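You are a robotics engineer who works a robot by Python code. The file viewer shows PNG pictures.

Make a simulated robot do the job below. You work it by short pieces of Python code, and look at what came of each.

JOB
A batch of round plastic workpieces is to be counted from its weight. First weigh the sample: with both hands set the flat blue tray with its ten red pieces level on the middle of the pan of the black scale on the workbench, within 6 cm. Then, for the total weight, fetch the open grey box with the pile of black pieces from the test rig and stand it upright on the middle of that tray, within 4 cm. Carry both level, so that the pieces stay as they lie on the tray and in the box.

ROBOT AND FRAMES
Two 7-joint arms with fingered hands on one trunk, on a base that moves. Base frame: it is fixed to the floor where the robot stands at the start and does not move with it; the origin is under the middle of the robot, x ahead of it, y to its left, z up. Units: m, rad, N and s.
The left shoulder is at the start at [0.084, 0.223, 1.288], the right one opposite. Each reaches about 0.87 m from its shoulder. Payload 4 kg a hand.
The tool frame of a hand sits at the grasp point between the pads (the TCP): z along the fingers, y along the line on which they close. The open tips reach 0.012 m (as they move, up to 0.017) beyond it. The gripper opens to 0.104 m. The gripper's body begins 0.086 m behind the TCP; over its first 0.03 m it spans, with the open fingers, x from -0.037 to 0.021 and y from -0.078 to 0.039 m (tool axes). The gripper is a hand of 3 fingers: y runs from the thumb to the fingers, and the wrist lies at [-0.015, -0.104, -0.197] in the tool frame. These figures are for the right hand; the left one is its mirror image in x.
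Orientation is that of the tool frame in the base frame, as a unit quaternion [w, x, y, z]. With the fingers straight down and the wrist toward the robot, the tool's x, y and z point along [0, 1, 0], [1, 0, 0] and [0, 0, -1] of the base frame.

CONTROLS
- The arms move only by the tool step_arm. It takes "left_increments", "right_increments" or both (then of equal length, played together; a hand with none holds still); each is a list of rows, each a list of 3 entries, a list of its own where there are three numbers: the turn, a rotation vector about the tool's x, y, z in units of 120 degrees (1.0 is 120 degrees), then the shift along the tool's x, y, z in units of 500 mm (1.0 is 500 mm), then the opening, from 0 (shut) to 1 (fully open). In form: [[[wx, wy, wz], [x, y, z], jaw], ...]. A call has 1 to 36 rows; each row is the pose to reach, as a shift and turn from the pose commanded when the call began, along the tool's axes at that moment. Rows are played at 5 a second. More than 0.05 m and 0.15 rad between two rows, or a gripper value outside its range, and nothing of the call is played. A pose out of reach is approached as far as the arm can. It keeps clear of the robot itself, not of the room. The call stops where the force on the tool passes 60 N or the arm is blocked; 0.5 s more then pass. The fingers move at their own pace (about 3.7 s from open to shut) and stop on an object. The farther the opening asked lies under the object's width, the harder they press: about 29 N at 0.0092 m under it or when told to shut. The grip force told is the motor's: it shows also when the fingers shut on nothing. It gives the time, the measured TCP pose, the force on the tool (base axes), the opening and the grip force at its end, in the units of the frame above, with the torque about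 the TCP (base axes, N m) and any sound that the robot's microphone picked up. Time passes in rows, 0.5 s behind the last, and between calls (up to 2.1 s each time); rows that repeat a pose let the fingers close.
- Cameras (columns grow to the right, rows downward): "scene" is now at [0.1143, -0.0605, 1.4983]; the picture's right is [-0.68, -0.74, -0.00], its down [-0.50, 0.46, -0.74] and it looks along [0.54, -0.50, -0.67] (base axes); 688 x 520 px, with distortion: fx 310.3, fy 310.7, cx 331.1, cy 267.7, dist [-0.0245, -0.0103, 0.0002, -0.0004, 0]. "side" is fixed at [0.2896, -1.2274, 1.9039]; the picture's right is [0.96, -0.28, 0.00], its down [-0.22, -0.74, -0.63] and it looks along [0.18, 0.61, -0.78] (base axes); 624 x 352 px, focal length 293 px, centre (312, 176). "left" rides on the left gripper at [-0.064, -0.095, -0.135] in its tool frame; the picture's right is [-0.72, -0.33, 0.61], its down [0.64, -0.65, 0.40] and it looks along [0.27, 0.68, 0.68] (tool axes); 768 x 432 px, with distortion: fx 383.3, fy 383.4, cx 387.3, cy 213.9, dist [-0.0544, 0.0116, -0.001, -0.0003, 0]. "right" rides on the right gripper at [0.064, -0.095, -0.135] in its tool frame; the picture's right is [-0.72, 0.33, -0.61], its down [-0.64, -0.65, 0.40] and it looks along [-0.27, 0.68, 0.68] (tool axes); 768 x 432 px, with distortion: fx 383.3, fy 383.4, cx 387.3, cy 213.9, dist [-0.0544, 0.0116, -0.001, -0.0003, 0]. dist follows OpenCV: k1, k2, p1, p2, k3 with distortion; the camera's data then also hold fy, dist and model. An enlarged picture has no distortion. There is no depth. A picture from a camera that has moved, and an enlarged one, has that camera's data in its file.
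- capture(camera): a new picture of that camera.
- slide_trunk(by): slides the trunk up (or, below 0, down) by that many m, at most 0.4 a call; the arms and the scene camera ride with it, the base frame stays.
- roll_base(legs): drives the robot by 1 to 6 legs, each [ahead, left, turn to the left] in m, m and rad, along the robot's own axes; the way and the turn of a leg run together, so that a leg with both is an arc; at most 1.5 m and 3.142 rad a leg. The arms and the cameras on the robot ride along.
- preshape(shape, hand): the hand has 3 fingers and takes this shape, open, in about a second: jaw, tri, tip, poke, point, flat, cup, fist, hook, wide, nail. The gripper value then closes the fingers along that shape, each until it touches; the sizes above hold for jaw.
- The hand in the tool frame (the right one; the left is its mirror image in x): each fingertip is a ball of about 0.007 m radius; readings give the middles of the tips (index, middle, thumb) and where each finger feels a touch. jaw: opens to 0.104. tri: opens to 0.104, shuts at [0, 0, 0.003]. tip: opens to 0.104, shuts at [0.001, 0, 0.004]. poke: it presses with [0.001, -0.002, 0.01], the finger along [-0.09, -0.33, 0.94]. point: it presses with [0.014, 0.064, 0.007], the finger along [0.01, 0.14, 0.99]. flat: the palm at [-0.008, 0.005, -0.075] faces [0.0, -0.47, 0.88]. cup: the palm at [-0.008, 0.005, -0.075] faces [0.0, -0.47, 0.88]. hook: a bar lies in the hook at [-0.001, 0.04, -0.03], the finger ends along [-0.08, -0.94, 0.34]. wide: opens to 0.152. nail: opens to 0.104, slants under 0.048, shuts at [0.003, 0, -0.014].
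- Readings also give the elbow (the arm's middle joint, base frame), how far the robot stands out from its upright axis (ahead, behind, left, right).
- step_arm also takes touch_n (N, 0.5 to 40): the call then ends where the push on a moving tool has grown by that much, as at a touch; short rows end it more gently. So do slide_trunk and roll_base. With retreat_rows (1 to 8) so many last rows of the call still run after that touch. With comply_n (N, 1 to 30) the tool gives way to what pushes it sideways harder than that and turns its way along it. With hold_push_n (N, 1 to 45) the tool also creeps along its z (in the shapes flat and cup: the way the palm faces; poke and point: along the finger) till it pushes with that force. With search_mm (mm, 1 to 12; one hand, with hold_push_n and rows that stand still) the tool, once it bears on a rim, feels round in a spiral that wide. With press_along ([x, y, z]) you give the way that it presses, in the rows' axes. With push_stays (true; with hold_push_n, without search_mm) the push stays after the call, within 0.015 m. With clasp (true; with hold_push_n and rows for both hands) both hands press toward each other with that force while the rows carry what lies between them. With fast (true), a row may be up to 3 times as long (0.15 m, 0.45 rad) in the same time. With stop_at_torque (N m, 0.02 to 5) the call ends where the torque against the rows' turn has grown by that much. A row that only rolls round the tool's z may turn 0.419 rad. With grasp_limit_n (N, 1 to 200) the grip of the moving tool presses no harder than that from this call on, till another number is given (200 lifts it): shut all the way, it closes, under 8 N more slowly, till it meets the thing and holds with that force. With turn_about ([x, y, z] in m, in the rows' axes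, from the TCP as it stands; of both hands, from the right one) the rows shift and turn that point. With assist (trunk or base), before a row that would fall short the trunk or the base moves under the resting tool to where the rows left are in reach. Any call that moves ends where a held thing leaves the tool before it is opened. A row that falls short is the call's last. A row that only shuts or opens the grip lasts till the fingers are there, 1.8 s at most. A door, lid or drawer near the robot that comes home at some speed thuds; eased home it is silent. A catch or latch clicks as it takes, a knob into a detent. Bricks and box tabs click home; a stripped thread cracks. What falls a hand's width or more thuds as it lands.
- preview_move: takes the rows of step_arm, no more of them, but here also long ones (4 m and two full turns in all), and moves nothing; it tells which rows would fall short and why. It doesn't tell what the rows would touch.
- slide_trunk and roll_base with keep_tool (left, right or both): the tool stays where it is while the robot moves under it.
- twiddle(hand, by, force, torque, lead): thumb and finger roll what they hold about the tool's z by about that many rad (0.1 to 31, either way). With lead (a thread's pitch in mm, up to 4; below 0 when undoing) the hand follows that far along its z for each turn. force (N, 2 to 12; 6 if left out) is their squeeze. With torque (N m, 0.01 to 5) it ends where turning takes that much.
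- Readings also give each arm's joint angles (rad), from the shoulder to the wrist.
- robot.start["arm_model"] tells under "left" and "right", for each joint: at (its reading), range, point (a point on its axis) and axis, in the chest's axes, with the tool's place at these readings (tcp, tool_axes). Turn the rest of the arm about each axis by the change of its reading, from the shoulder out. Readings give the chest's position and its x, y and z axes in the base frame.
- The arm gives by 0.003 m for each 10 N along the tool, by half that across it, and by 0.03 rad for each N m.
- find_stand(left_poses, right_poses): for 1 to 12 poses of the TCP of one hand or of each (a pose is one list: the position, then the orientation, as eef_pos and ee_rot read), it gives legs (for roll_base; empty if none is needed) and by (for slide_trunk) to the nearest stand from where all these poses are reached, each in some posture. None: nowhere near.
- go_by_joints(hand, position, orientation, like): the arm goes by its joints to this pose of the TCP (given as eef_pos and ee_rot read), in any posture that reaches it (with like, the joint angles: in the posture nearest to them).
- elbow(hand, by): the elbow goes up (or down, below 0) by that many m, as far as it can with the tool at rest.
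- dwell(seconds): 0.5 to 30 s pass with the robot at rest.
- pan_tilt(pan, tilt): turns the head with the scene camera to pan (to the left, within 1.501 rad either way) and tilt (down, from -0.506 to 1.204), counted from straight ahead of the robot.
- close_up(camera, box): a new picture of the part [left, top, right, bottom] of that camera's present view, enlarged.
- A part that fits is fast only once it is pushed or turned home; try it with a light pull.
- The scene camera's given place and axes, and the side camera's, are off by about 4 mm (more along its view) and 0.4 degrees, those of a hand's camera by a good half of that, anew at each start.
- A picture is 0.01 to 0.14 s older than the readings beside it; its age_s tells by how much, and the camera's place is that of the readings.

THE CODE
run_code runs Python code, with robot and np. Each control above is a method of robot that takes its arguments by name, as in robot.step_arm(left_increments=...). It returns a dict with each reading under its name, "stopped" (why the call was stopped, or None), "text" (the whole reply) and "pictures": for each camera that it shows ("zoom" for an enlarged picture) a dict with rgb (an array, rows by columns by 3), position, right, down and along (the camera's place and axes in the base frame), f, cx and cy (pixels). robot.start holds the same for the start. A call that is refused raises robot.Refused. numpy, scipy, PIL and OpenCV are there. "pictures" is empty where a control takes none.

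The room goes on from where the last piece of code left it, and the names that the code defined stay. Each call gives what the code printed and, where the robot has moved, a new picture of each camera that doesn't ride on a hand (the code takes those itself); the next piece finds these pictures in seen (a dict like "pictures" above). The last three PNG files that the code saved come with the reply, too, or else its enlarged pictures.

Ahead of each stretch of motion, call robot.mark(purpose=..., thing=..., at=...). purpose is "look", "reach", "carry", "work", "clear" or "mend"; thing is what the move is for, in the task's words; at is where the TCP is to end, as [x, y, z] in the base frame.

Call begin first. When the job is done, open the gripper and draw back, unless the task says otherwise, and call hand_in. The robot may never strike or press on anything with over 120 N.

Request:
begin()

```text
The code runs in /workdir/runs/start0.
time: 0.0
left_eef_pos: [0.5184, -0.062, 1.0757]
left_ee_rot: [-0.001, 0.707, 0.707, 0.0]
left_ft_force: [0.4, -0.1, -0.4]
left_torque: [0.0, 0.01, 0.04]
left_finger_gap: 0.1036
left_gripper_force: 0.0
left_shape: jaw
left_fingertips: [[-0.0066, 0.0577, 0.0031], [0.0101, 0.0591, 0.0036], [-0.0001, -0.0593, 0.002]]
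left_joint angles: [0.756, -0.016, -0.592, 1.892, -0.016, -2.005, 0.794]
left_elbow: [0.3074, 0.174, 1.0616]
right_eef_pos: [0.3537, -0.5005, 1.0952]
right_ee_rot: [-0.002, 0.707, 0.707, 0.0]
right_ft_force: [-0.2, 0.4, 0.2]
right_torque: [-0.02, 0.01, -0.02]
right_finger_gap: 0.1036
right_gripper_force: 0.1
right_shape: jaw
right_fingertips: [[0.0065, 0.0579, 0.0028], [-0.0113, 0.0587, 0.0044], [-0.0005, -0.0588, 0.0019]]
right_joint angles: [-0.733, 1.127, 0.892, 2.19, 1.386, -1.215, 0.093]
right_elbow: [-0.0629, -0.5102, 1.2097]
trunk travel left (down, up): [-0.697, 0.243]
robot x, y, heading: [-0.0002, -0.0012, 0.004]
stands out: [0.594, 0.306, 0.29, 0.587]
chest position: [0.0015, -0.003, 1.2813]
chest axes: [[1.0, 0.0, -0.0015], [0.0, 1.0, 0.0023], [0.0015, -0.0023, 1.0]]
head pan, tilt: [-0.744, 0.738]
at 0 s; pictures: scene, side
```

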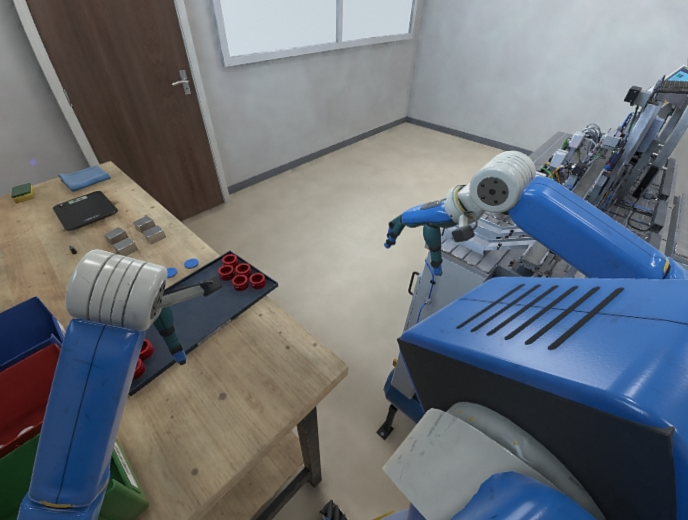

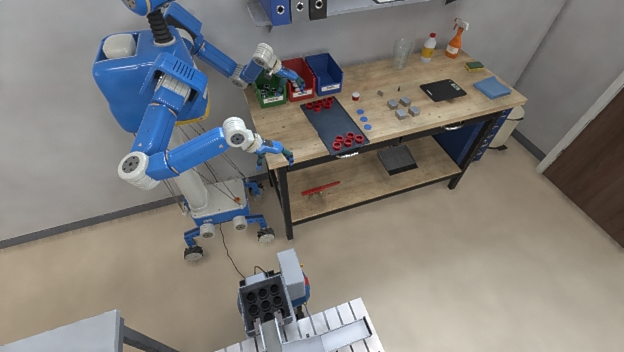

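```python
import json
from PIL import Image
print(robot.start.keys())
for k,v in robot.start.items():
    if k not in('pictures','text'): print(k,v)
for c,p in robot.start['pictures'].items():
    print(c,{k:v for k,v in p.items() if k!='rgb'})
def save(p,name,s=1):
    im=Image.fromarray(np.asarray(p['rgb']).astype(np.uint8))
    if s!=1: im=im.resize((int(im.width*s),int(im.height*s)),Image.LANCZOS)
    im.save(name)
z1=robot.close_up(camera='side',box=[270,60,420,170])['pictures']['zoom']; save(z1,'z1.png')
z2=robot.close_up(camera='side',box=[380,40,540,140])['pictures']['zoom']; save(z2,'z2.png')
z3=robot.close_up(camera='side',box=[200,240,400,352])['pictures']['zoom']; save(z3,'z3.png')
for z in (z1,z2,z3): print({k:v for k,v in z.items() if k!='rgb'},z['rgb'].shape)
```

```text
dict_keys(['stopped', 'text', 'time', 'left_eef_pos', 'left_ee_rot', 'left_ft_force', 'left_torque', 'left_finger_gap', 'left_gripper_force', 'left_shape', 'left_fingertips', 'left_joint angles', 'left_elbow', 'right_eef_pos', 'right_ee_rot', 'right_ft_force', 'right_torque', 'right_finger_gap', 'right_gripper_force', 'right_shape', 'right_fingertips', 'right_joint angles', 'right_elbow', 'trunk travel left (down, up)', 'robot x, y, heading', 'stands out', 'chest position', 'chest axes', 'head pan, tilt', 'pictures', 'arm_model'])
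stopped None
time 0.0
left_eef_pos [0.5184, -0.062, 1.0757]
left_ee_rot [-0.001, 0.707, 0.707, 0.0]
left_ft_force [0.4, -0.1, -0.4]
left_torque [0.0, 0.01, 0.04]
left_finger_gap 0.1036
left_gripper_force 0.0
left_shape jaw
left_fingertips [[-0.0066, 0.0577, 0.0031], [0.0101, 0.0591, 0.0036], [-0.0001, -0.0593, 0.002]]
left_joint angles [0.756, -0.016, -0.592, 1.892, -0.016, -2.005, 0.794]
left_elbow [0.3074, 0.174, 1.0616]
right_eef_pos [0.3537, -0.5005, 1.0952]
right_ee_rot [-0.002, 0.707, 0.707, 0.0]
right_ft_force [-0.2, 0.4, 0.2]
right_torque [-0.02, 0.01, -0.02]
right_finger_gap 0.1036
right_gripper_force 0.1
right_shape jaw
right_fingertips [[0.0065, 0.0579, 0.0028], [-0.0113, 0.0587, 0.0044], [-0.0005, -0.0588, 0.0019]]
right_joint angles [-0.733, 1.127, 0.892, 2.19, 1.386, -1.215, 0.093]
right_elbow [-0.0629, -0.5102, 1.2097]
trunk travel left (down, up) [-0.697, 0.243]
robot x, y, heading [-0.0002, -0.0012, 0.004]
stands out [0.594, 0.306, 0.29, 0.587]
chest position [0.0015, -0.003, 1.2813]
chest axes [[1.0, 0.0, -0.0015], [0.0, 1.0, 0.0023], [0.0015, -0.0023, 1.0]]
head pan, tilt [-0.744, 0.738]
arm_model {'left': {'at': [0.75625, -0.01501, -0.59149, 1.89211, -0.01623, -2.00521, 0.79482], 'range': [[-1.15192, 2.96706], [-0.40143, 2.56563], [-2.56563, 2.56563], [0.03491, 2.51327], [-2.86234, 2.86234], [-2.00713, 2.00713], [-3.00197, 3.00197]], 'point': [[0.068, 0.158, 0.0006], [0.0822, 0.2263, 0.0059], [0.145, 0.2174, -0.0662], [0.3059, 0.1751, -0.2192], [0.355, 0.0997, -0.1619], [0.4102, -0.0407, -0.005], [0.4433, -0.0408, -0.0489]], 'axis': [[0.0004, -0.956, -0.2933], [0.7264, -0.2013, 0.6571], [-0.6536, 0.0933, 0.7511], [-0.5815, -0.6971, -0.4194], [-0.2533, 0.645, -0.721], [-0.5689, -0.7021, -0.4282], [-0.6031, 0.0022, 0.7976]], 'slides': [False, False, False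, False, False, False, False], 'tcp': [0.5149, -0.0563, -0.202], 'tool_axes': [[-0.0005, 1.0, -0.0032], [1.0, 0.0006, 0.0017], [0.0017, -0.0032, -1.0]]}, 'right': {'at': [-0.73356, 1.12783, 0.89151, 2.19056, 1.38544, -1.21405, 0.09233], 'range': [[-1.15192, 2.96706], [-0.40143, 2.56563], [-2.56563, 2.56563], [0.03491, 2.51327], [-2.86234, 2.86234], [-2.00713, 2.00713], [-3.00197, 3.00197]], 'point': [[0.068, -0.152, 0.0013], [0.0542, -0.2204, 0.0065], [0.0108, -0.3023, -0.0185], [-0.0651, -0.5083, -0.0721], [0.0364, -0.5289, -0.0466], [0.2442, -0.5099, 0.0153], [0.2774, -0.51, -0.0286]], 'axis': [[-0.0005, -0.9547, 0.2977], [-0.7438, 0.1993, 0.638], [-0.4525, -0.8527, -0.2611], [-0.2697, -0.1483, 0.9515], [0.9547, 0.0875, 0.2843], [0.0736, -0.9955, 0.0593], [0.6034, -0.0029, -0.7974]], 'slides': [False, False, False, False, False, False, False], 'tcp': [0.349, -0.4955, -0.1818], 'tool_axes': [[-0.0001, 1.0, -0.0037], [1.0, 0.0001, 0.002], [0.002, -0.0037, -1.0]]}}
scene {'position': array([ 0.1143, -0.0605,  1.4983]), 'right': array([-6.767e-01, -7.363e-01, -7.000e-04]), 'down': array([-0.4965,  0.457 , -0.738 ]), 'along': array([ 0.5437, -0.4991, -0.6748]), 'f': 310.3, 'cx': 331.1, 'cy': 267.7, 'fy': 310.7, 'dist': array([-0.0245, -0.0103,  0.0002, -0.0004,  0.    ]), 'model': 'radial', 'age_s': 0.019}
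right {'position': array([ 0.2572, -0.438 ,  1.2314]), 'right': array([ 0.3256, -0.72  ,  0.6129]), 'down': array([-0.6531, -0.64  , -0.4048]), 'along': array([ 0.6837, -0.2685, -0.6786]), 'f': 383.3, 'cx': 387.3, 'cy': 213.9, 'fy': 383.4, 'dist': array([-0.0544,  0.0116, -0.001 , -0.0003,  0.    ]), 'model': 'radial', 'age_s': 0.02}
left {'position': array([ 0.4234, -0.1276,  1.2122]), 'right': array([-0.3266, -0.7186, -0.6139]), 'down': array([-0.6538,  0.6408, -0.4023]), 'along': array([ 0.6825,  0.27  , -0.6791]), 'f': 383.3, 'cx': 387.3, 'cy': 213.9, 'fy': 383.4, 'dist': array([-0.0544,  0.0116, -0.001 , -0.0003,  0.    ]), 'model': 'radial', 'age_s': 0.03}
side {'position': array([ 0.2896, -1.2274,  1.9039]), 'right': array([ 0.9596, -0.2813,  0.    ]), 'down': array([-0.2182, -0.7444, -0.6311]), 'along': array([ 0.1775,  0.6056, -0.7757]), 'f': 292.7, 'cx': 312.0, 'cy': 176.0, 'age_s': 0.06}
{'position': array([ 0.2896, -1.2274,  1.9039]), 'right': array([ 0.9596, -0.2813,  0.    ]), 'down': array([-0.2182, -0.7444, -0.6311]), 'along': array([ 0.1775,  0.6056, -0.7757]), 'f': 936.7, 'cx': 206.4, 'cy': 371.2, 'age_s': 0.06} (352, 624, 3)
{'position': array([ 0.2896, -1.2274,  1.9039]), 'right': array([ 0.9596, -0.2813,  0.    ]), 'down': array([-0.2182, -0.7444, -0.6311]), 'along': array([ 0.1775,  0.6056, -0.7757]), 'f': 1030.4, 'cx': -209.0, 'cy': 478.7, 'age_s': 0.06} (352, 624, 3)
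{'position': array([ 0.2896, -1.2274,  1.9039]), 'right': array([ 0.9596, -0.2813,  0.    ]), 'down': array([-0.2182, -0.7444, -0.6311]), 'along': array([ 0.1775,  0.6056, -0.7757]), 'f': 913.3, 'cx': 349.4, 'cy': -197.1, 'age_s': 0.06} (352, 624, 3)
at 0 s; pictures: z1.png, z2.png, z3.png
```

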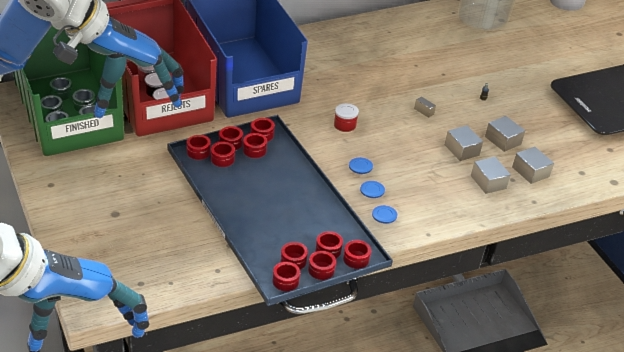

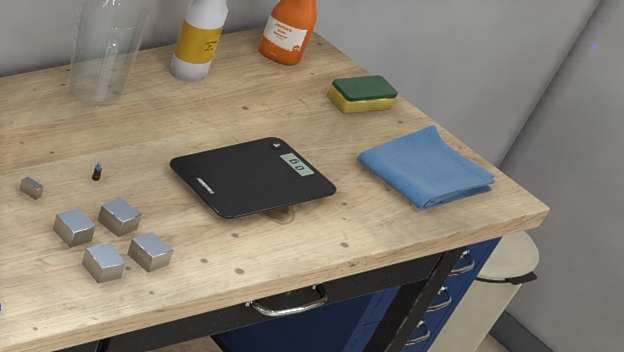

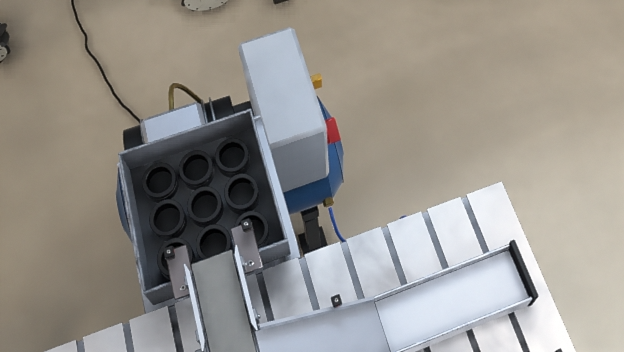

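```python
import cv2
from scipy.spatial.transform import Rotation as Rot
def cap(c): return robot.capture(camera=c)['pictures'][c]
def zoom(c,box): return robot.close_up(camera=c,box=box)['pictures']['zoom']
def Kd(p):
    K=np.array([[p['f'],0,p['cx']],[0,p.get('fy',p['f']),p['cy']],[0,0,1.]])
    d=np.array(p.get('dist',np.zeros(5)),float) if p.get('dist',None) is not None else np.zeros(5)
    return K,d
def Rc(p): return np.array([p['right'],p['down'],p['along']],float)
def ray(p,uv):
    K,d=Kd(p)
    n=cv2.undistortPoints(np.array([[uv]],float),K,d)[0,0]
    v=Rc(p).T@np.array([n[0],n[1],1.]); return np.array(p['position'],float),v/np.linalg.norm(v)
def onz(p,uv,z):
    o,v=ray(p,uv); return o+v*(z-o[2])/v[2]
def proj(p,X):
    K,d=Kd(p); X=np.atleast_2d(np.array(X,float))
    Xc=(X-np.array(p['position']))@Rc(p).T
    return cv2.projectPoints(Xc,np.zeros(3),np.zeros(3),K,d)[0][:,0]
def tri(*obs):
    A=np.zeros((3,3));b=np.zeros(3);rs=[]
    for p,uv in obs:
        o,v=ray(p,uv);M=np.eye(3)-np.outer(v,v);A+=M;b+=M@o;rs.append((o,M))
    X=np.linalg.solve(A,b)
    return X,[float(np.linalg.norm(M@(X-o))) for o,M in rs]
np.set_printoptions(precision=4,suppress=True,linewidth=150)
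L0=cap('left');R0=cap('right');S0=cap('scene');D0=cap('side')
save(L0,'l.png',1.5);save(R0,'r.png',1.5);save(S0,'s.png',2)
```

```text
at 0 s; pictures: l.png, r.png, s.png
```

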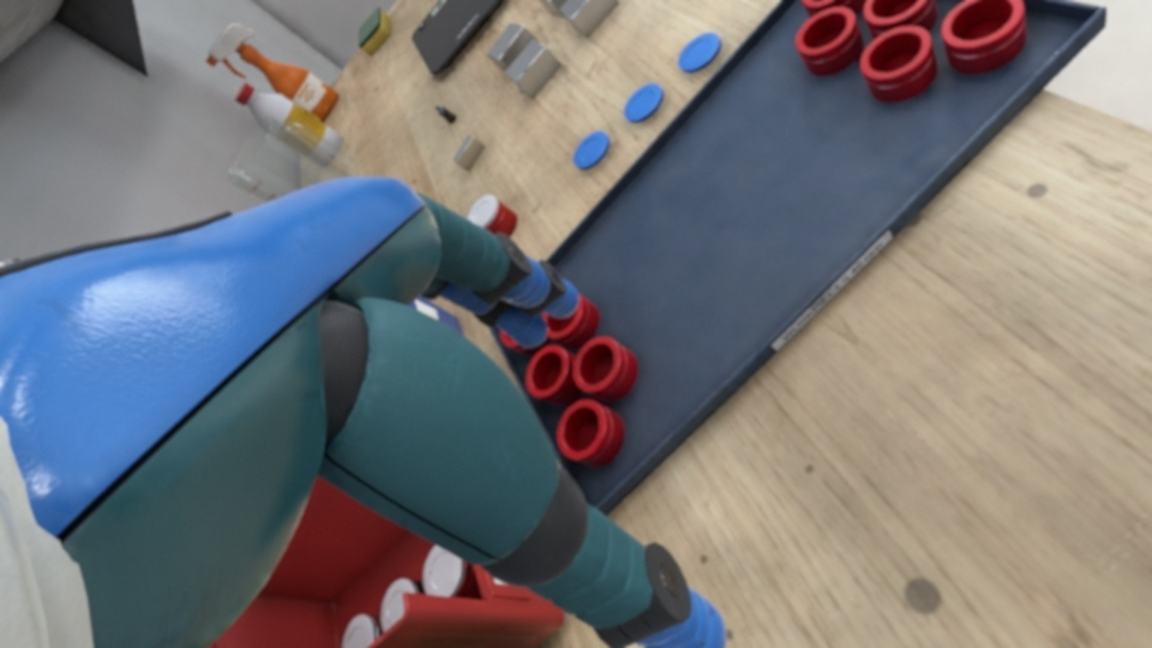

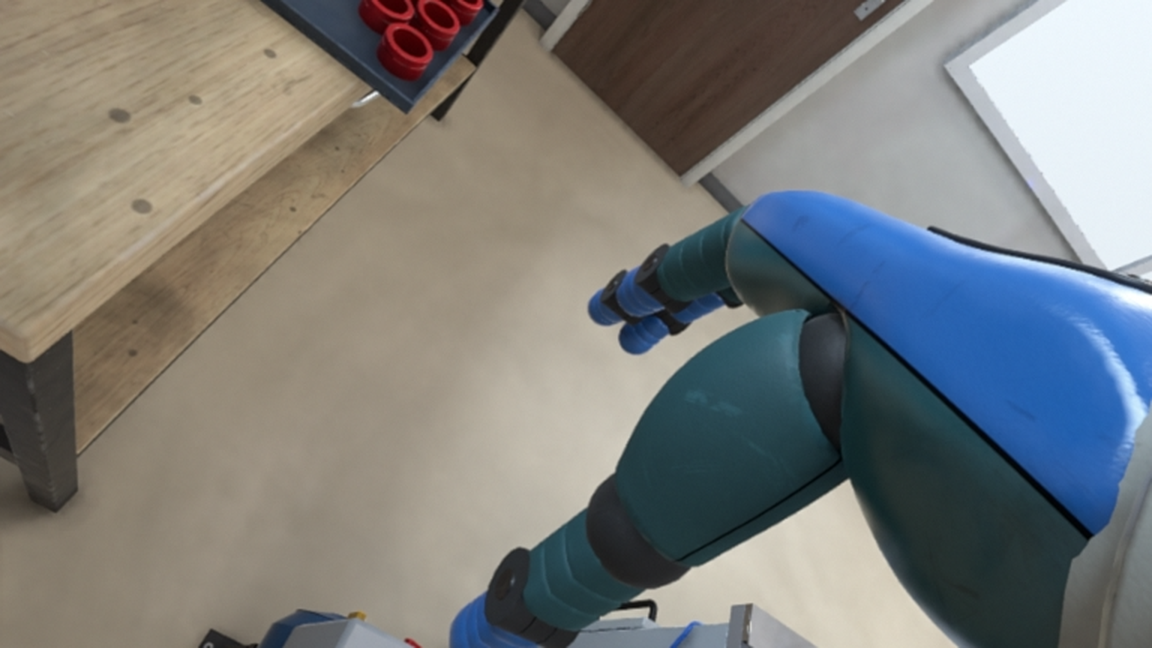

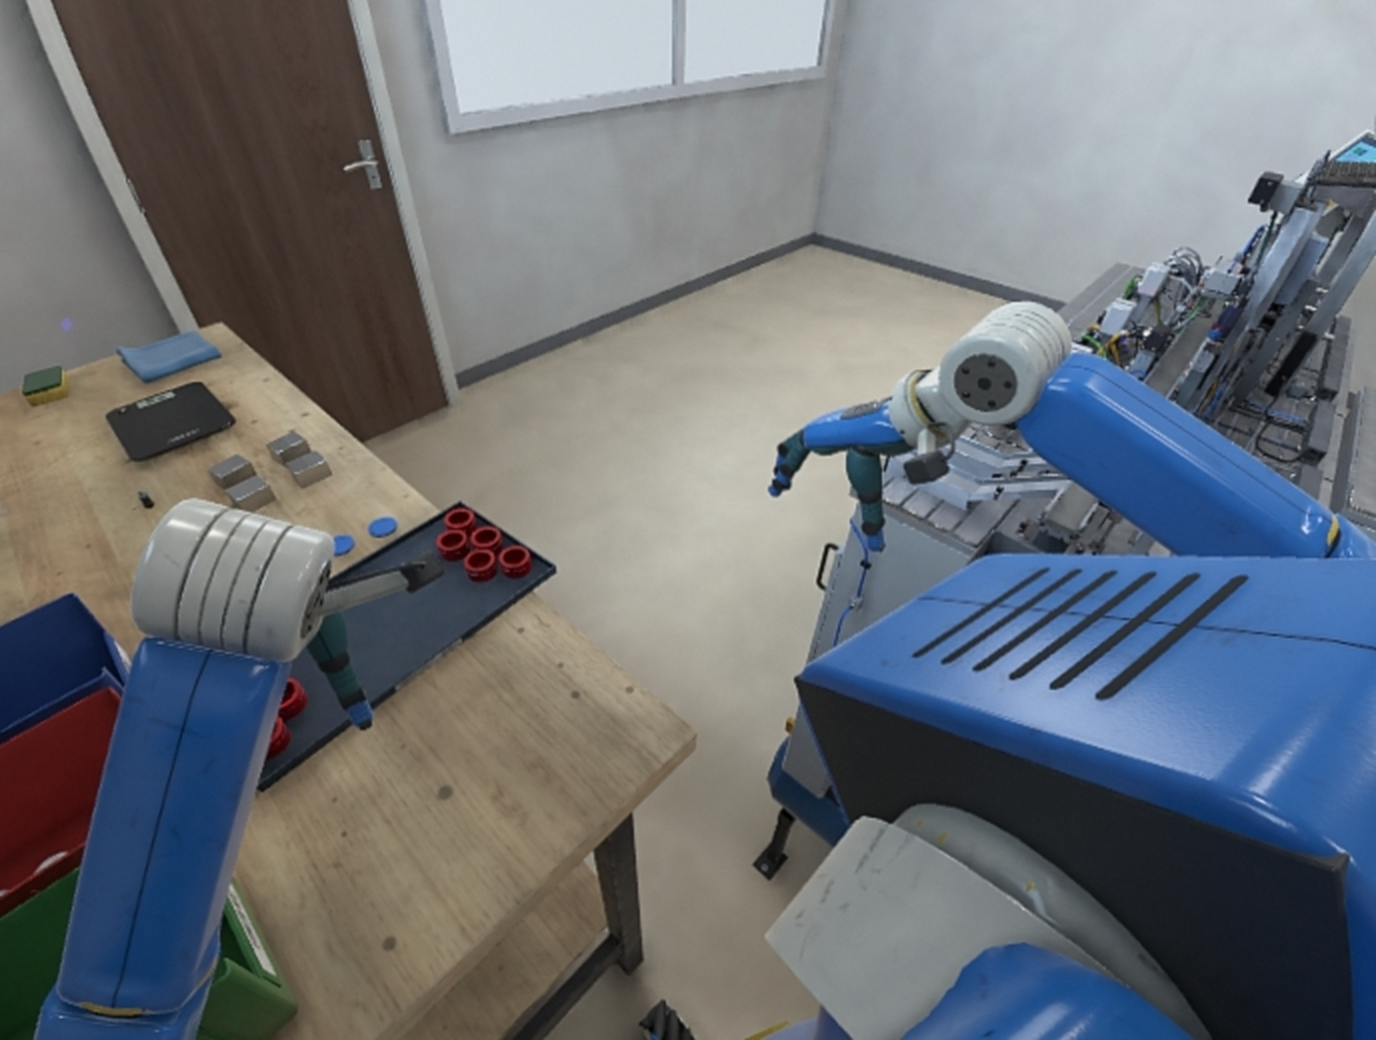

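```python
za=zoom('scene',[190,235,300,318]); save(za,'a.png',1.5)
zb=zoom('left',[560,0,768,117]); save(zb,'b.png',1.5)
zc=zoom('right',[170,0,350,101]); save(zc,'c.png',1.5)
```

```text
at 0 s; pictures: a.png, b.png, c.png
```

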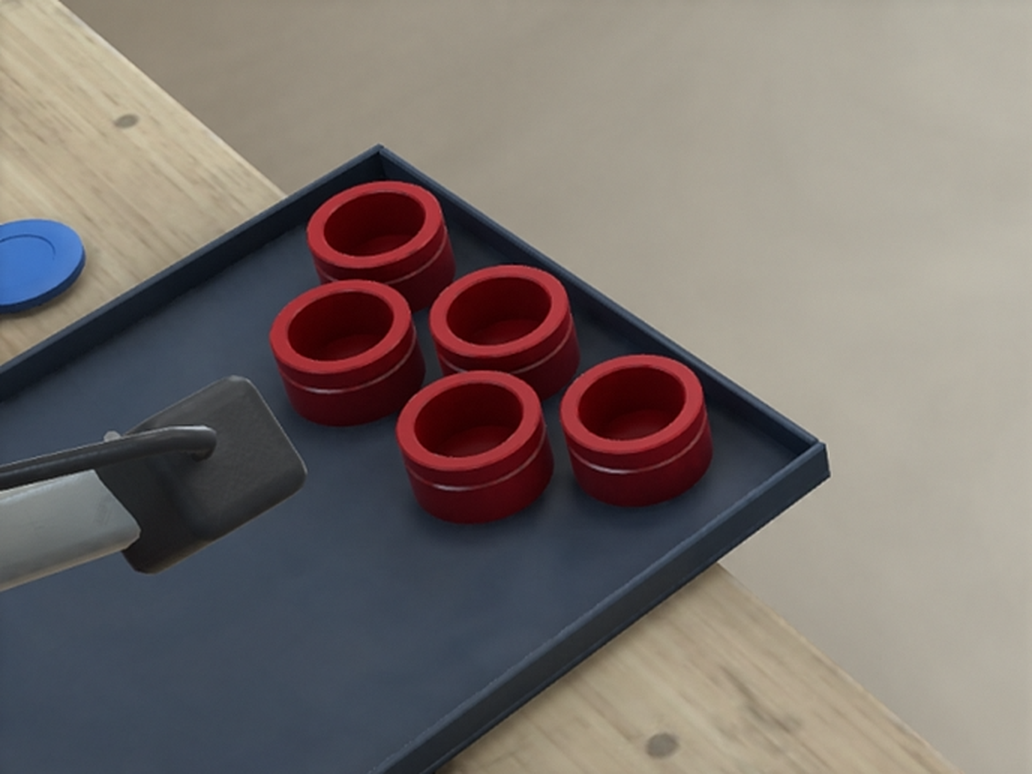

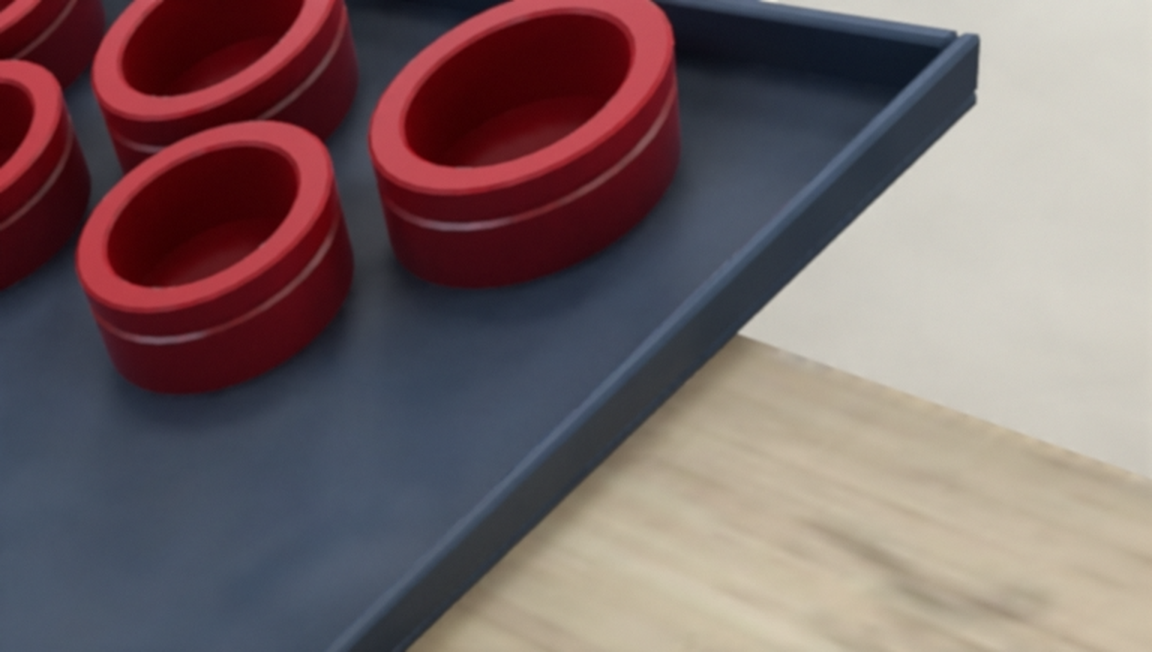

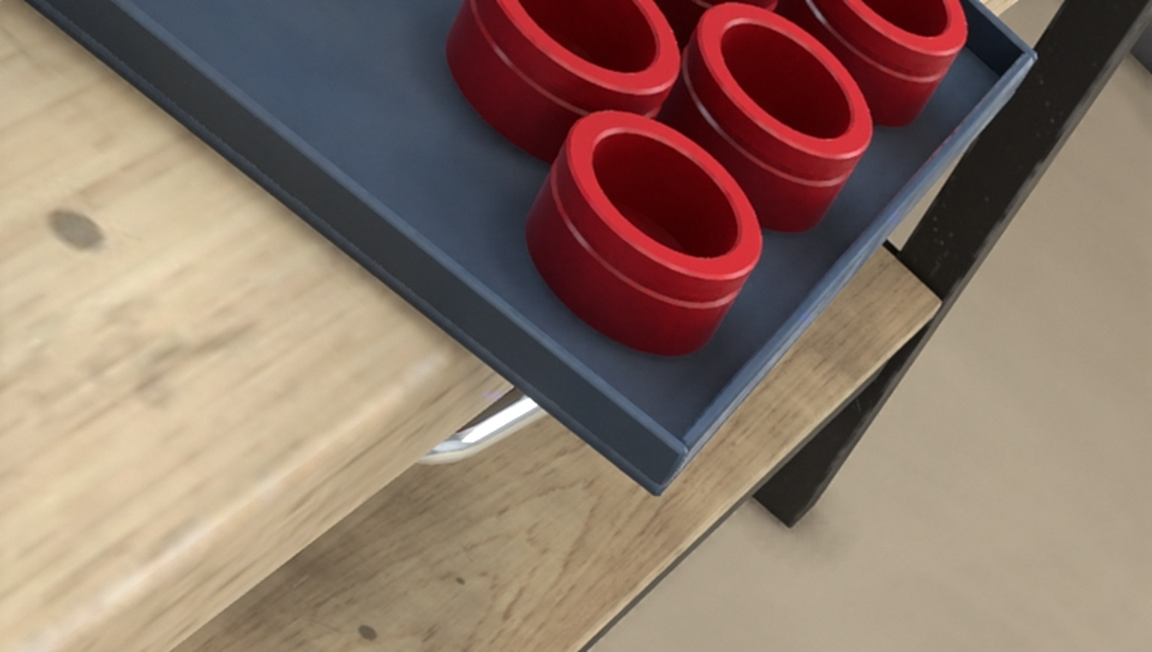

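```python
zd=zoom('left',[310,160,630,360]); save(zd,'a.png',1.5)
ze=zoom('side',[285,88,389,147]); save(ze,'b.png',2)
zf=zoom('side',[295,112,399,171]); save(zf,'c.png',2)
```

```text
at 0 s; pictures: a.png, b.png, c.png
```

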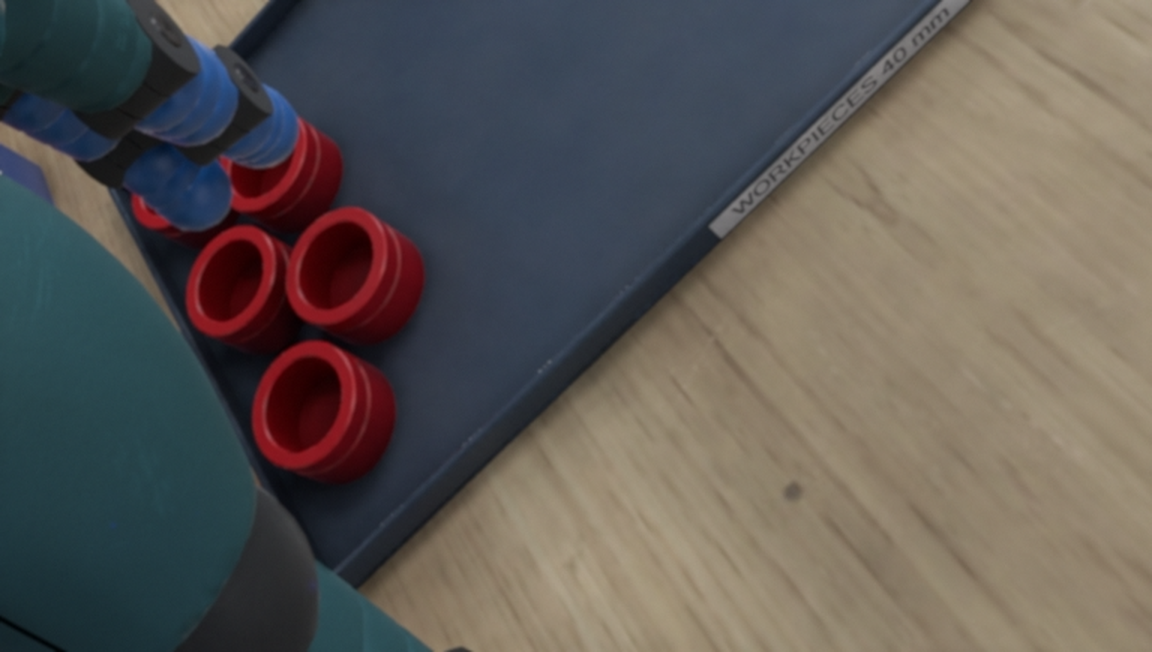

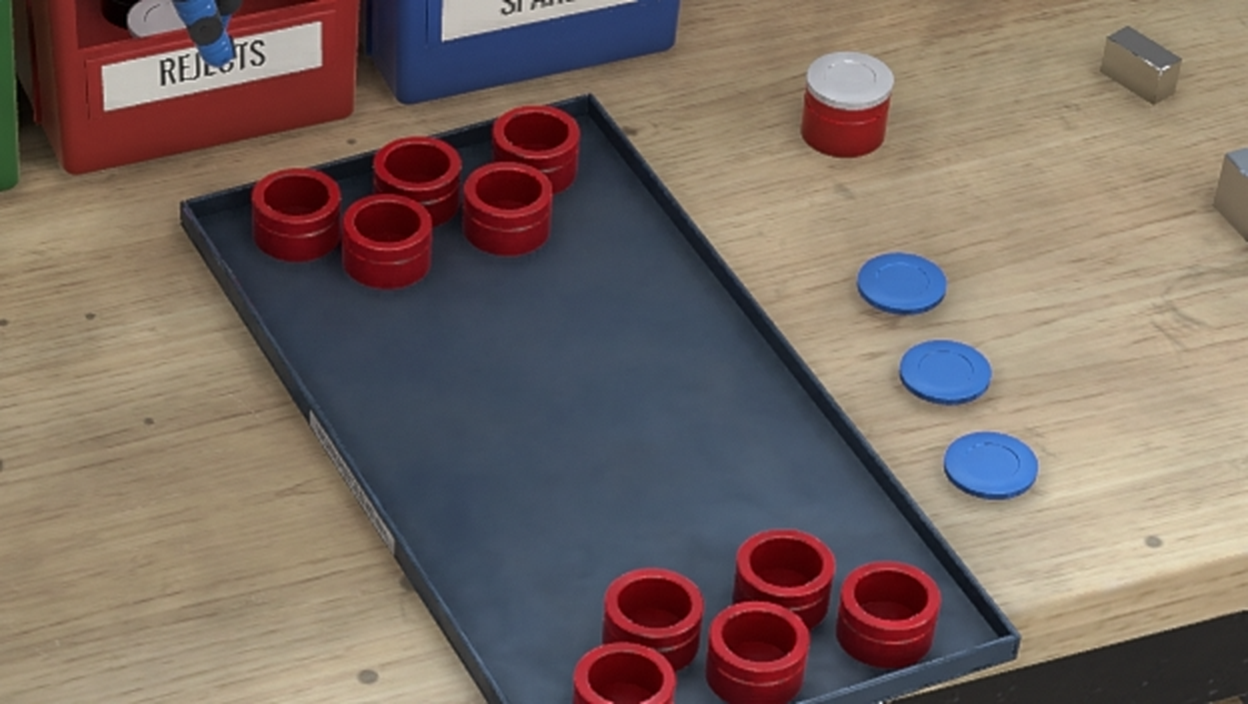

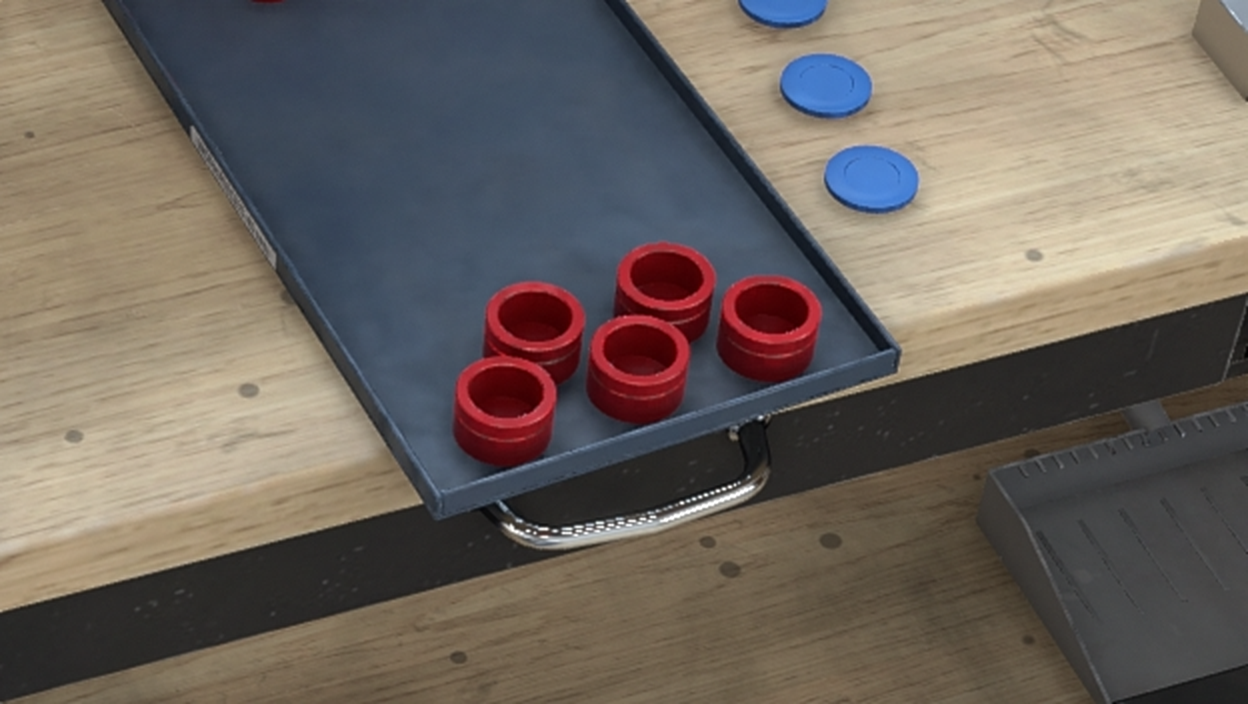

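```python
def s(uv,k): return (uv[0]/k,uv[1]/k)
A=tri((za,s((822,443),1.5)),(zb,s((977,36),1.5)),(zc,s((686,453),1.5)),(zf,s((440,496),2)));print('near right top',A)
print('near right bot',tri((za,s((829,475),1.5)),(zb,s((975,102),1.5)),(zc,s((658,495),1.5)),(zf,s((438,519),2))))
B=tri((za,s((379,146),1.5)),(zc,s((1036,54),1.5)),(zf,s((899,349),2)));print('far right top',B)
for z in (A[0][2],):
    print(onz(ze,s((181,203),2),z),onz(ze,s((591,94),2),z),onz(ze,s((1018,635),2),z),onz(zf,s((440,496),2),z))
    print(onz(S0,s((258,778),2),z))
print('knot',tri((za,s((661,745),1.5)),(zc,s((76,229),1.5)),(zf,s((248,390),2)),(L0,s((1037,190),1.5))))
print('knot2',tri((za,s((126,121),1.5)),(zf,s((1034,255),2))))
print('piece', tri((za,s((633,402),1.5)),(zb,s((521,88),1.5)),(zc,s((664,194),1.5)),(zf,s((505,391),2))))
print('pieceL', tri((zd,s((303,405),1.5)),(ze,s((296,195),2))))
print('pieceL2', tri((zd,s((336,266),1.5)),(ze,s((386,221),2))))
print('label corner', tri((zd,s((709,226),1.5)),(ze,s((311,411),2))))
```

```text
near right top (array([ 0.6392, -0.352 ,  0.9123]), [0.0024035654892460745, 0.002855192379749031, 0.002185868249211722, 0.0027816687960671134])
near right bot (array([ 0.6389, -0.3521,  0.8995]), [0.0021740642723601647, 0.0027645049799487273, 0.001953903202329132, 0.0027889833383773275])
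far right top (array([ 0.8475, -0.3246,  0.9106]), [0.0011260436281425275, 0.0022831882911997364, 0.0013798865947592664])
[0.5933 0.043  0.9123] [0.7996 0.0684 0.9123] [ 0.8467 -0.3242  0.9123] [ 0.6419 -0.3497  0.9123]
[0.5957 0.0427 0.9123]
knot (array([ 0.5884, -0.2612,  0.8982]), [0.0015926384738005092, 0.001795100982359219, 0.002704357711396337, 0.0024259182745654173])
knot2 (array([ 0.9326, -0.2744,  0.8978]), [0.0005199444712868102, 0.0005199444712869523])
piece (array([ 0.6784, -0.3154,  0.9246]), [0.0018918181683718594, 0.002674757934464986, 0.002104185200037631, 0.0021801669900538526])
pieceL (array([0.6423, 0.0256, 0.9178]), [0.0010665122643141723, 0.0010665122643143147])
pieceL2 (array([ 0.6751, -0.0071,  0.9206]), [0.0008360882601418188, 0.0008360882601415287])
label corner (array([ 0.6099, -0.1077,  0.9076]), [0.0017504341762356406, 0.0017504341762357432])
at 0 s; pictures: none, as the robot has not moved
```

```python
zg=zoom('scene',[30,160,145,247]); save(zg,'a.png',1.5)
zh=zoom('side',[395,60,499,119]); save(zh,'b.png',2)
zi=zoom('side',[215,272,335,340]); save(zi,'c.png',2)
```

```text
at 0 s; pictures: a.png, b.png, c.png
```

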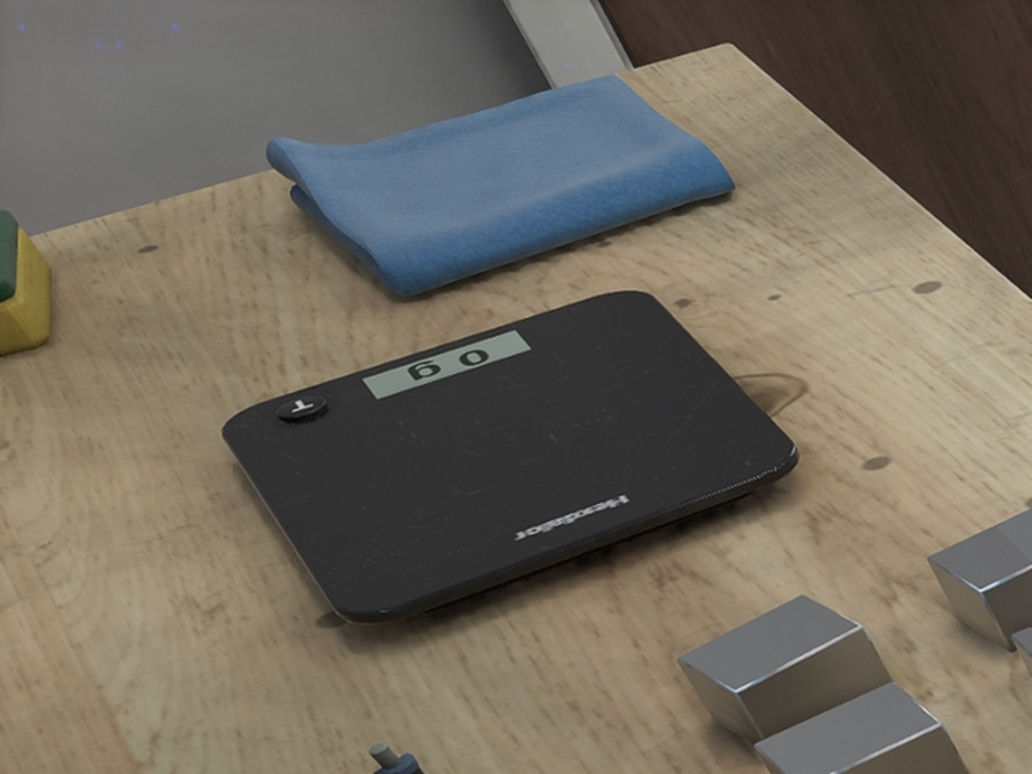

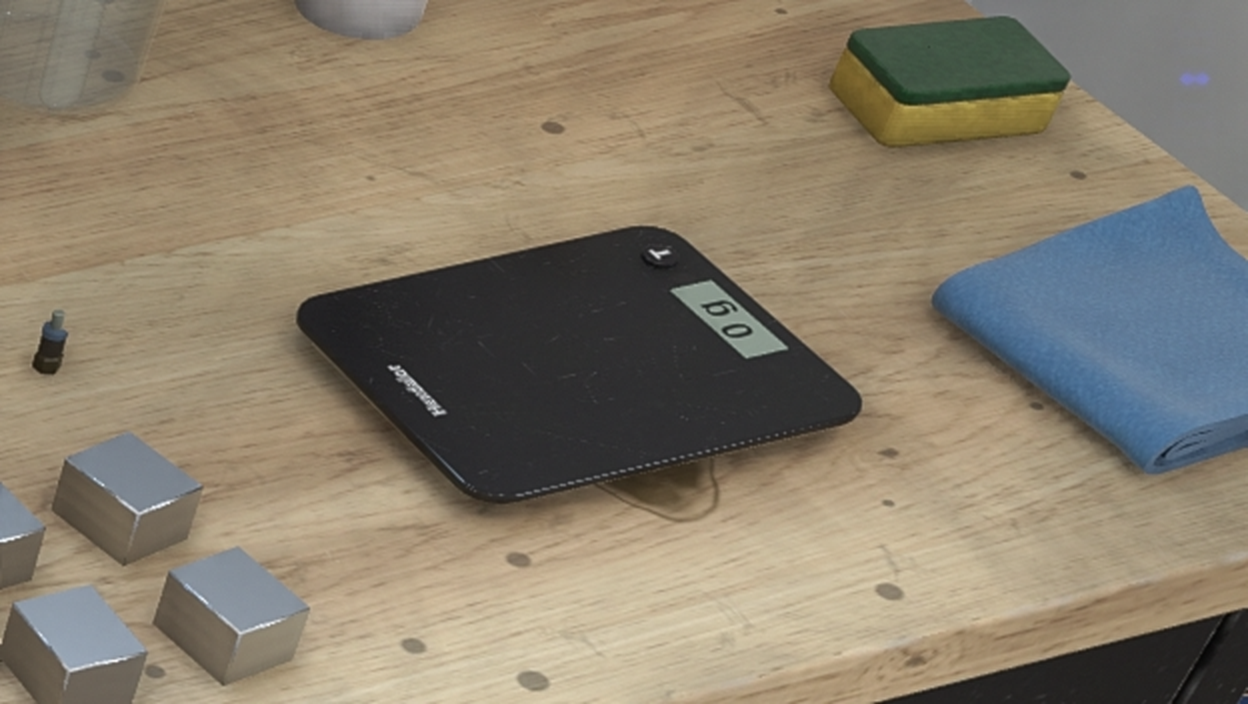

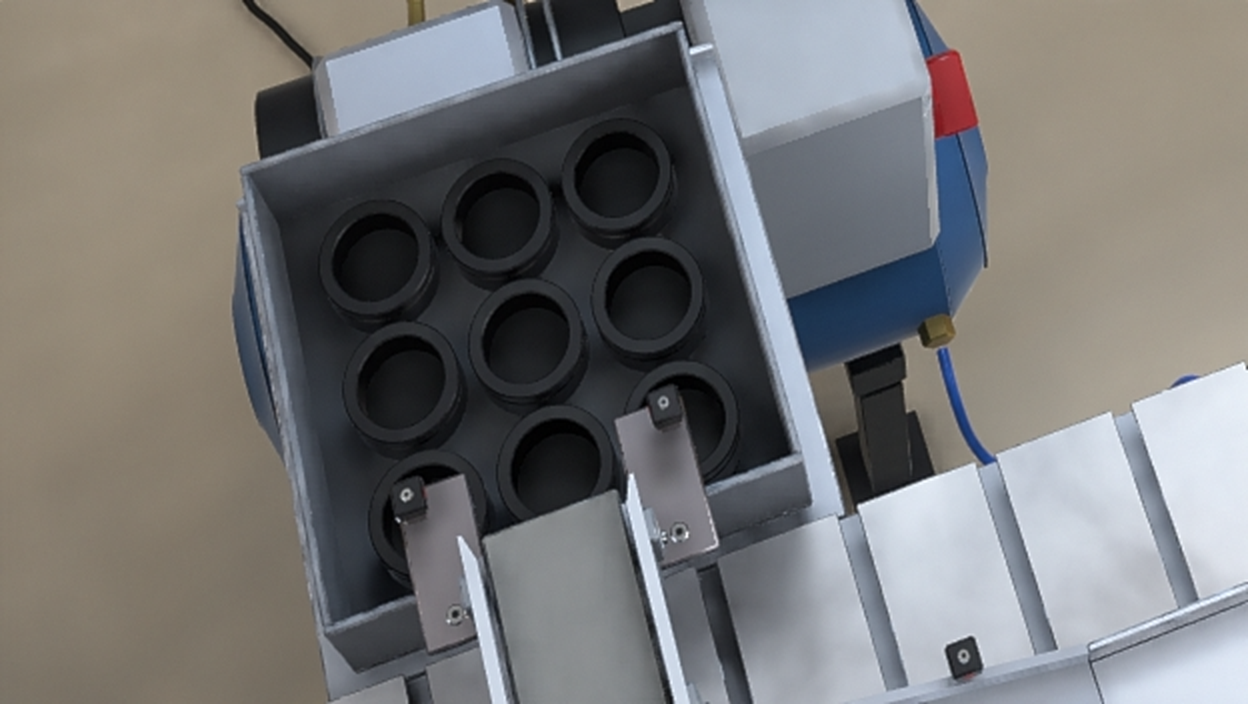

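```python
print('T',tri((zg,s((302,406),1.5)),(zh,s((659,253),2))))
for a,b in [((362,378),(711,280)),((516,331),(789,349)),((530,349),(747,358)),((377,399),(671,290))]:
    print('disp',tri((zg,s(a,1.5)),(zh,s(b,2))))
print('knot',tri((zg,s((876,463),1.5)),(zh,s((518,559),2))))
print('knot',tri((zg,s((927,288),1.5)),(zh,s((889,591),2))))
print('knot',tri((zg,s((148,248),1.5)),(zh,s((1078,175),2))))
zs=0.917
def inter(p1,p2,p3,p4):
    h=lambda p:np.array([p[0],p[1],1.]);x=np.cross(np.cross(h(p1),h(p2)),np.cross(h(p3),h(p4)));return x[:2]/x[2]
E=[((315,296),(635,227)),((680,237),(856,392)),((845,421),(515,495)),((465,484),(300,325))]
cs=[onz(zh,s(inter(*E[i],*E[(i+1)%4]),2),zs) for i in range(4)];print(np.array(cs),np.mean(cs,0))
E=[((245,409),(600,293)),((655,297),(795,443)),((782,467),(385,611)),((335,608),(224,440))]
cs=[onz(zg,s(inter(*E[i],*E[(i+1)%4]),1.5),zs) for i in range(4)];print(np.array(cs),np.mean(cs,0))
print('bench corners',onz(D0,(270,168),.899),onz(D0,(527,99),.899),onz(D0,(461,50),.899),onz(S0,(348,367),.899),onz(zg,s((733,43),1.5),.899))
print('cloth',[onz(zh,s(u,2),.9) for u in [(935,305),(1150,473),(1190,200)]])
print('sponge',[onz(zh,s(u,2),.9) for u in [(832,88),(885,146),(1045,132)]])
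print('cube top',tri((zg,s((803,595),1.5)),(zh,s((202,486),2))))
print('cubes',[onz(zh,s(u,2),.93) for u in [(202,486),(130,433),(310,607),(238,547)]])
print('small', onz(zh,s((46,368),2),.9))
print('capped',onz(ze,s((843,135),2),.9),'lids',[onz(ze,s(u,2),.903) for u in [(901,281),(945,370),(991,463)]])
print('bins',[onz(ze,s(u,2),.9) for u in [(70,175),(353,115),(403,104),(676,48)]])
print('rig floor foot', onz(zi,s((885,480),2),0), onz(S0,s((770,862),2),0))
print('wheels',[onz(D0,u,0.04) for u in [(193,254),(266,236),(254,191)]])
```

```text
T (array([1.5024, 0.0093, 0.9173]), [0.0024439854791159107, 0.0024439854791163057])
disp (array([ 1.5172, -0.0148,  0.915 ]), [0.002830230059776201, 0.0028302300597761554])
disp (array([ 1.5208, -0.0752,  0.9142]), [0.0026480929892417657, 0.0026480929892421534])
disp (array([ 1.4969, -0.076 ,  0.9145]), [0.0027783579591711565, 0.0027783579591712263])
disp (array([ 1.4943, -0.0158,  0.9141]), [0.0026463293457374285, 0.0026463293457372407])
knot (array([ 1.3244, -0.1641,  0.8972]), [0.0020545222970090754, 0.002054522297008614])
knot (array([ 1.475 , -0.2317,  0.8972]), [0.0025150941932191866, 0.0025150941932187425])
knot (array([1.7792, 0.0387, 0.8962]), [0.0037871622169415174, 0.003787162216941332])
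[[ 1.5166  0.0302  0.917 ]
 [ 1.5244 -0.1386  0.917 ]
 [ 1.309  -0.1462  0.917 ]
 [ 1.2969  0.0204  0.917 ]] [ 1.4117 -0.0586  0.917 ]
[[ 1.5358 -0.1282  0.917 ]
 [ 1.313  -0.1405  0.917 ]
 [ 1.3033  0.0292  0.917 ]
 [ 1.5221  0.042   0.917 ]] [ 1.4186 -0.0494  0.917 ]
bench corners [ 0.3502 -0.3446  0.899 ] [ 1.8386 -0.247   0.899 ] [1.8047 0.3334 0.899 ] [ 0.3429 -0.3189  0.899 ] [ 1.853  -0.2425  0.899 ]
cloth [array([ 1.6258, -0.0504,  0.9   ]), array([ 1.6392, -0.1961,  0.9   ]), array([ 1.8078, -0.0074,  0.9   ])]
sponge [array([1.6952, 0.1359, 0.9   ]), array([1.6884, 0.0798, 0.9   ]), array([1.7768, 0.0677, 0.9   ])]
cube top (array([ 1.1841, -0.108 ,  0.9263]), [0.0013906240171296374, 0.0013906240171295866])
cubes [array([ 1.1791, -0.114 ,  0.93  ]), array([ 1.1666, -0.0687,  0.93  ]), array([ 1.1823, -0.2052,  0.93  ]), array([ 1.1728, -0.1584,  0.93  ])]
small [1.1793 0.0256 0.9   ]
capped [0.9094 0.0209 0.9   ] lids [array([ 0.8926, -0.0907,  0.903 ]), array([ 0.8878, -0.1532,  0.903 ]), array([ 0.883 , -0.2153,  0.903 ])]
bins [array([0.5528, 0.0936, 0.9   ]), array([0.6924, 0.1006, 0.9   ]), array([0.7176, 0.1022, 0.9   ]), array([0.8575, 0.1079, 0.9   ])]
rig floor foot [ 0.3472 -0.7791  0.    ] [ 0.3418 -0.6029  0.    ]
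wheels [array([-0.2451, -0.1974,  0.04  ]), array([ 0.2525, -0.2034,  0.04  ]), array([0.2346, 0.2101, 0.04  ])]
at 0 s; pictures: none, as the robot has not moved
```

```python
zj=zoom('side',[130,150,340,290]); save(zj,'a.png',2)
save(D0,'b.png',2.5)
zk=zoom('scene',[380,180,600,346]); save(zk,'c.png',2)
```

```text
at 0 s; pictures: a.png, b.png, c.png
```

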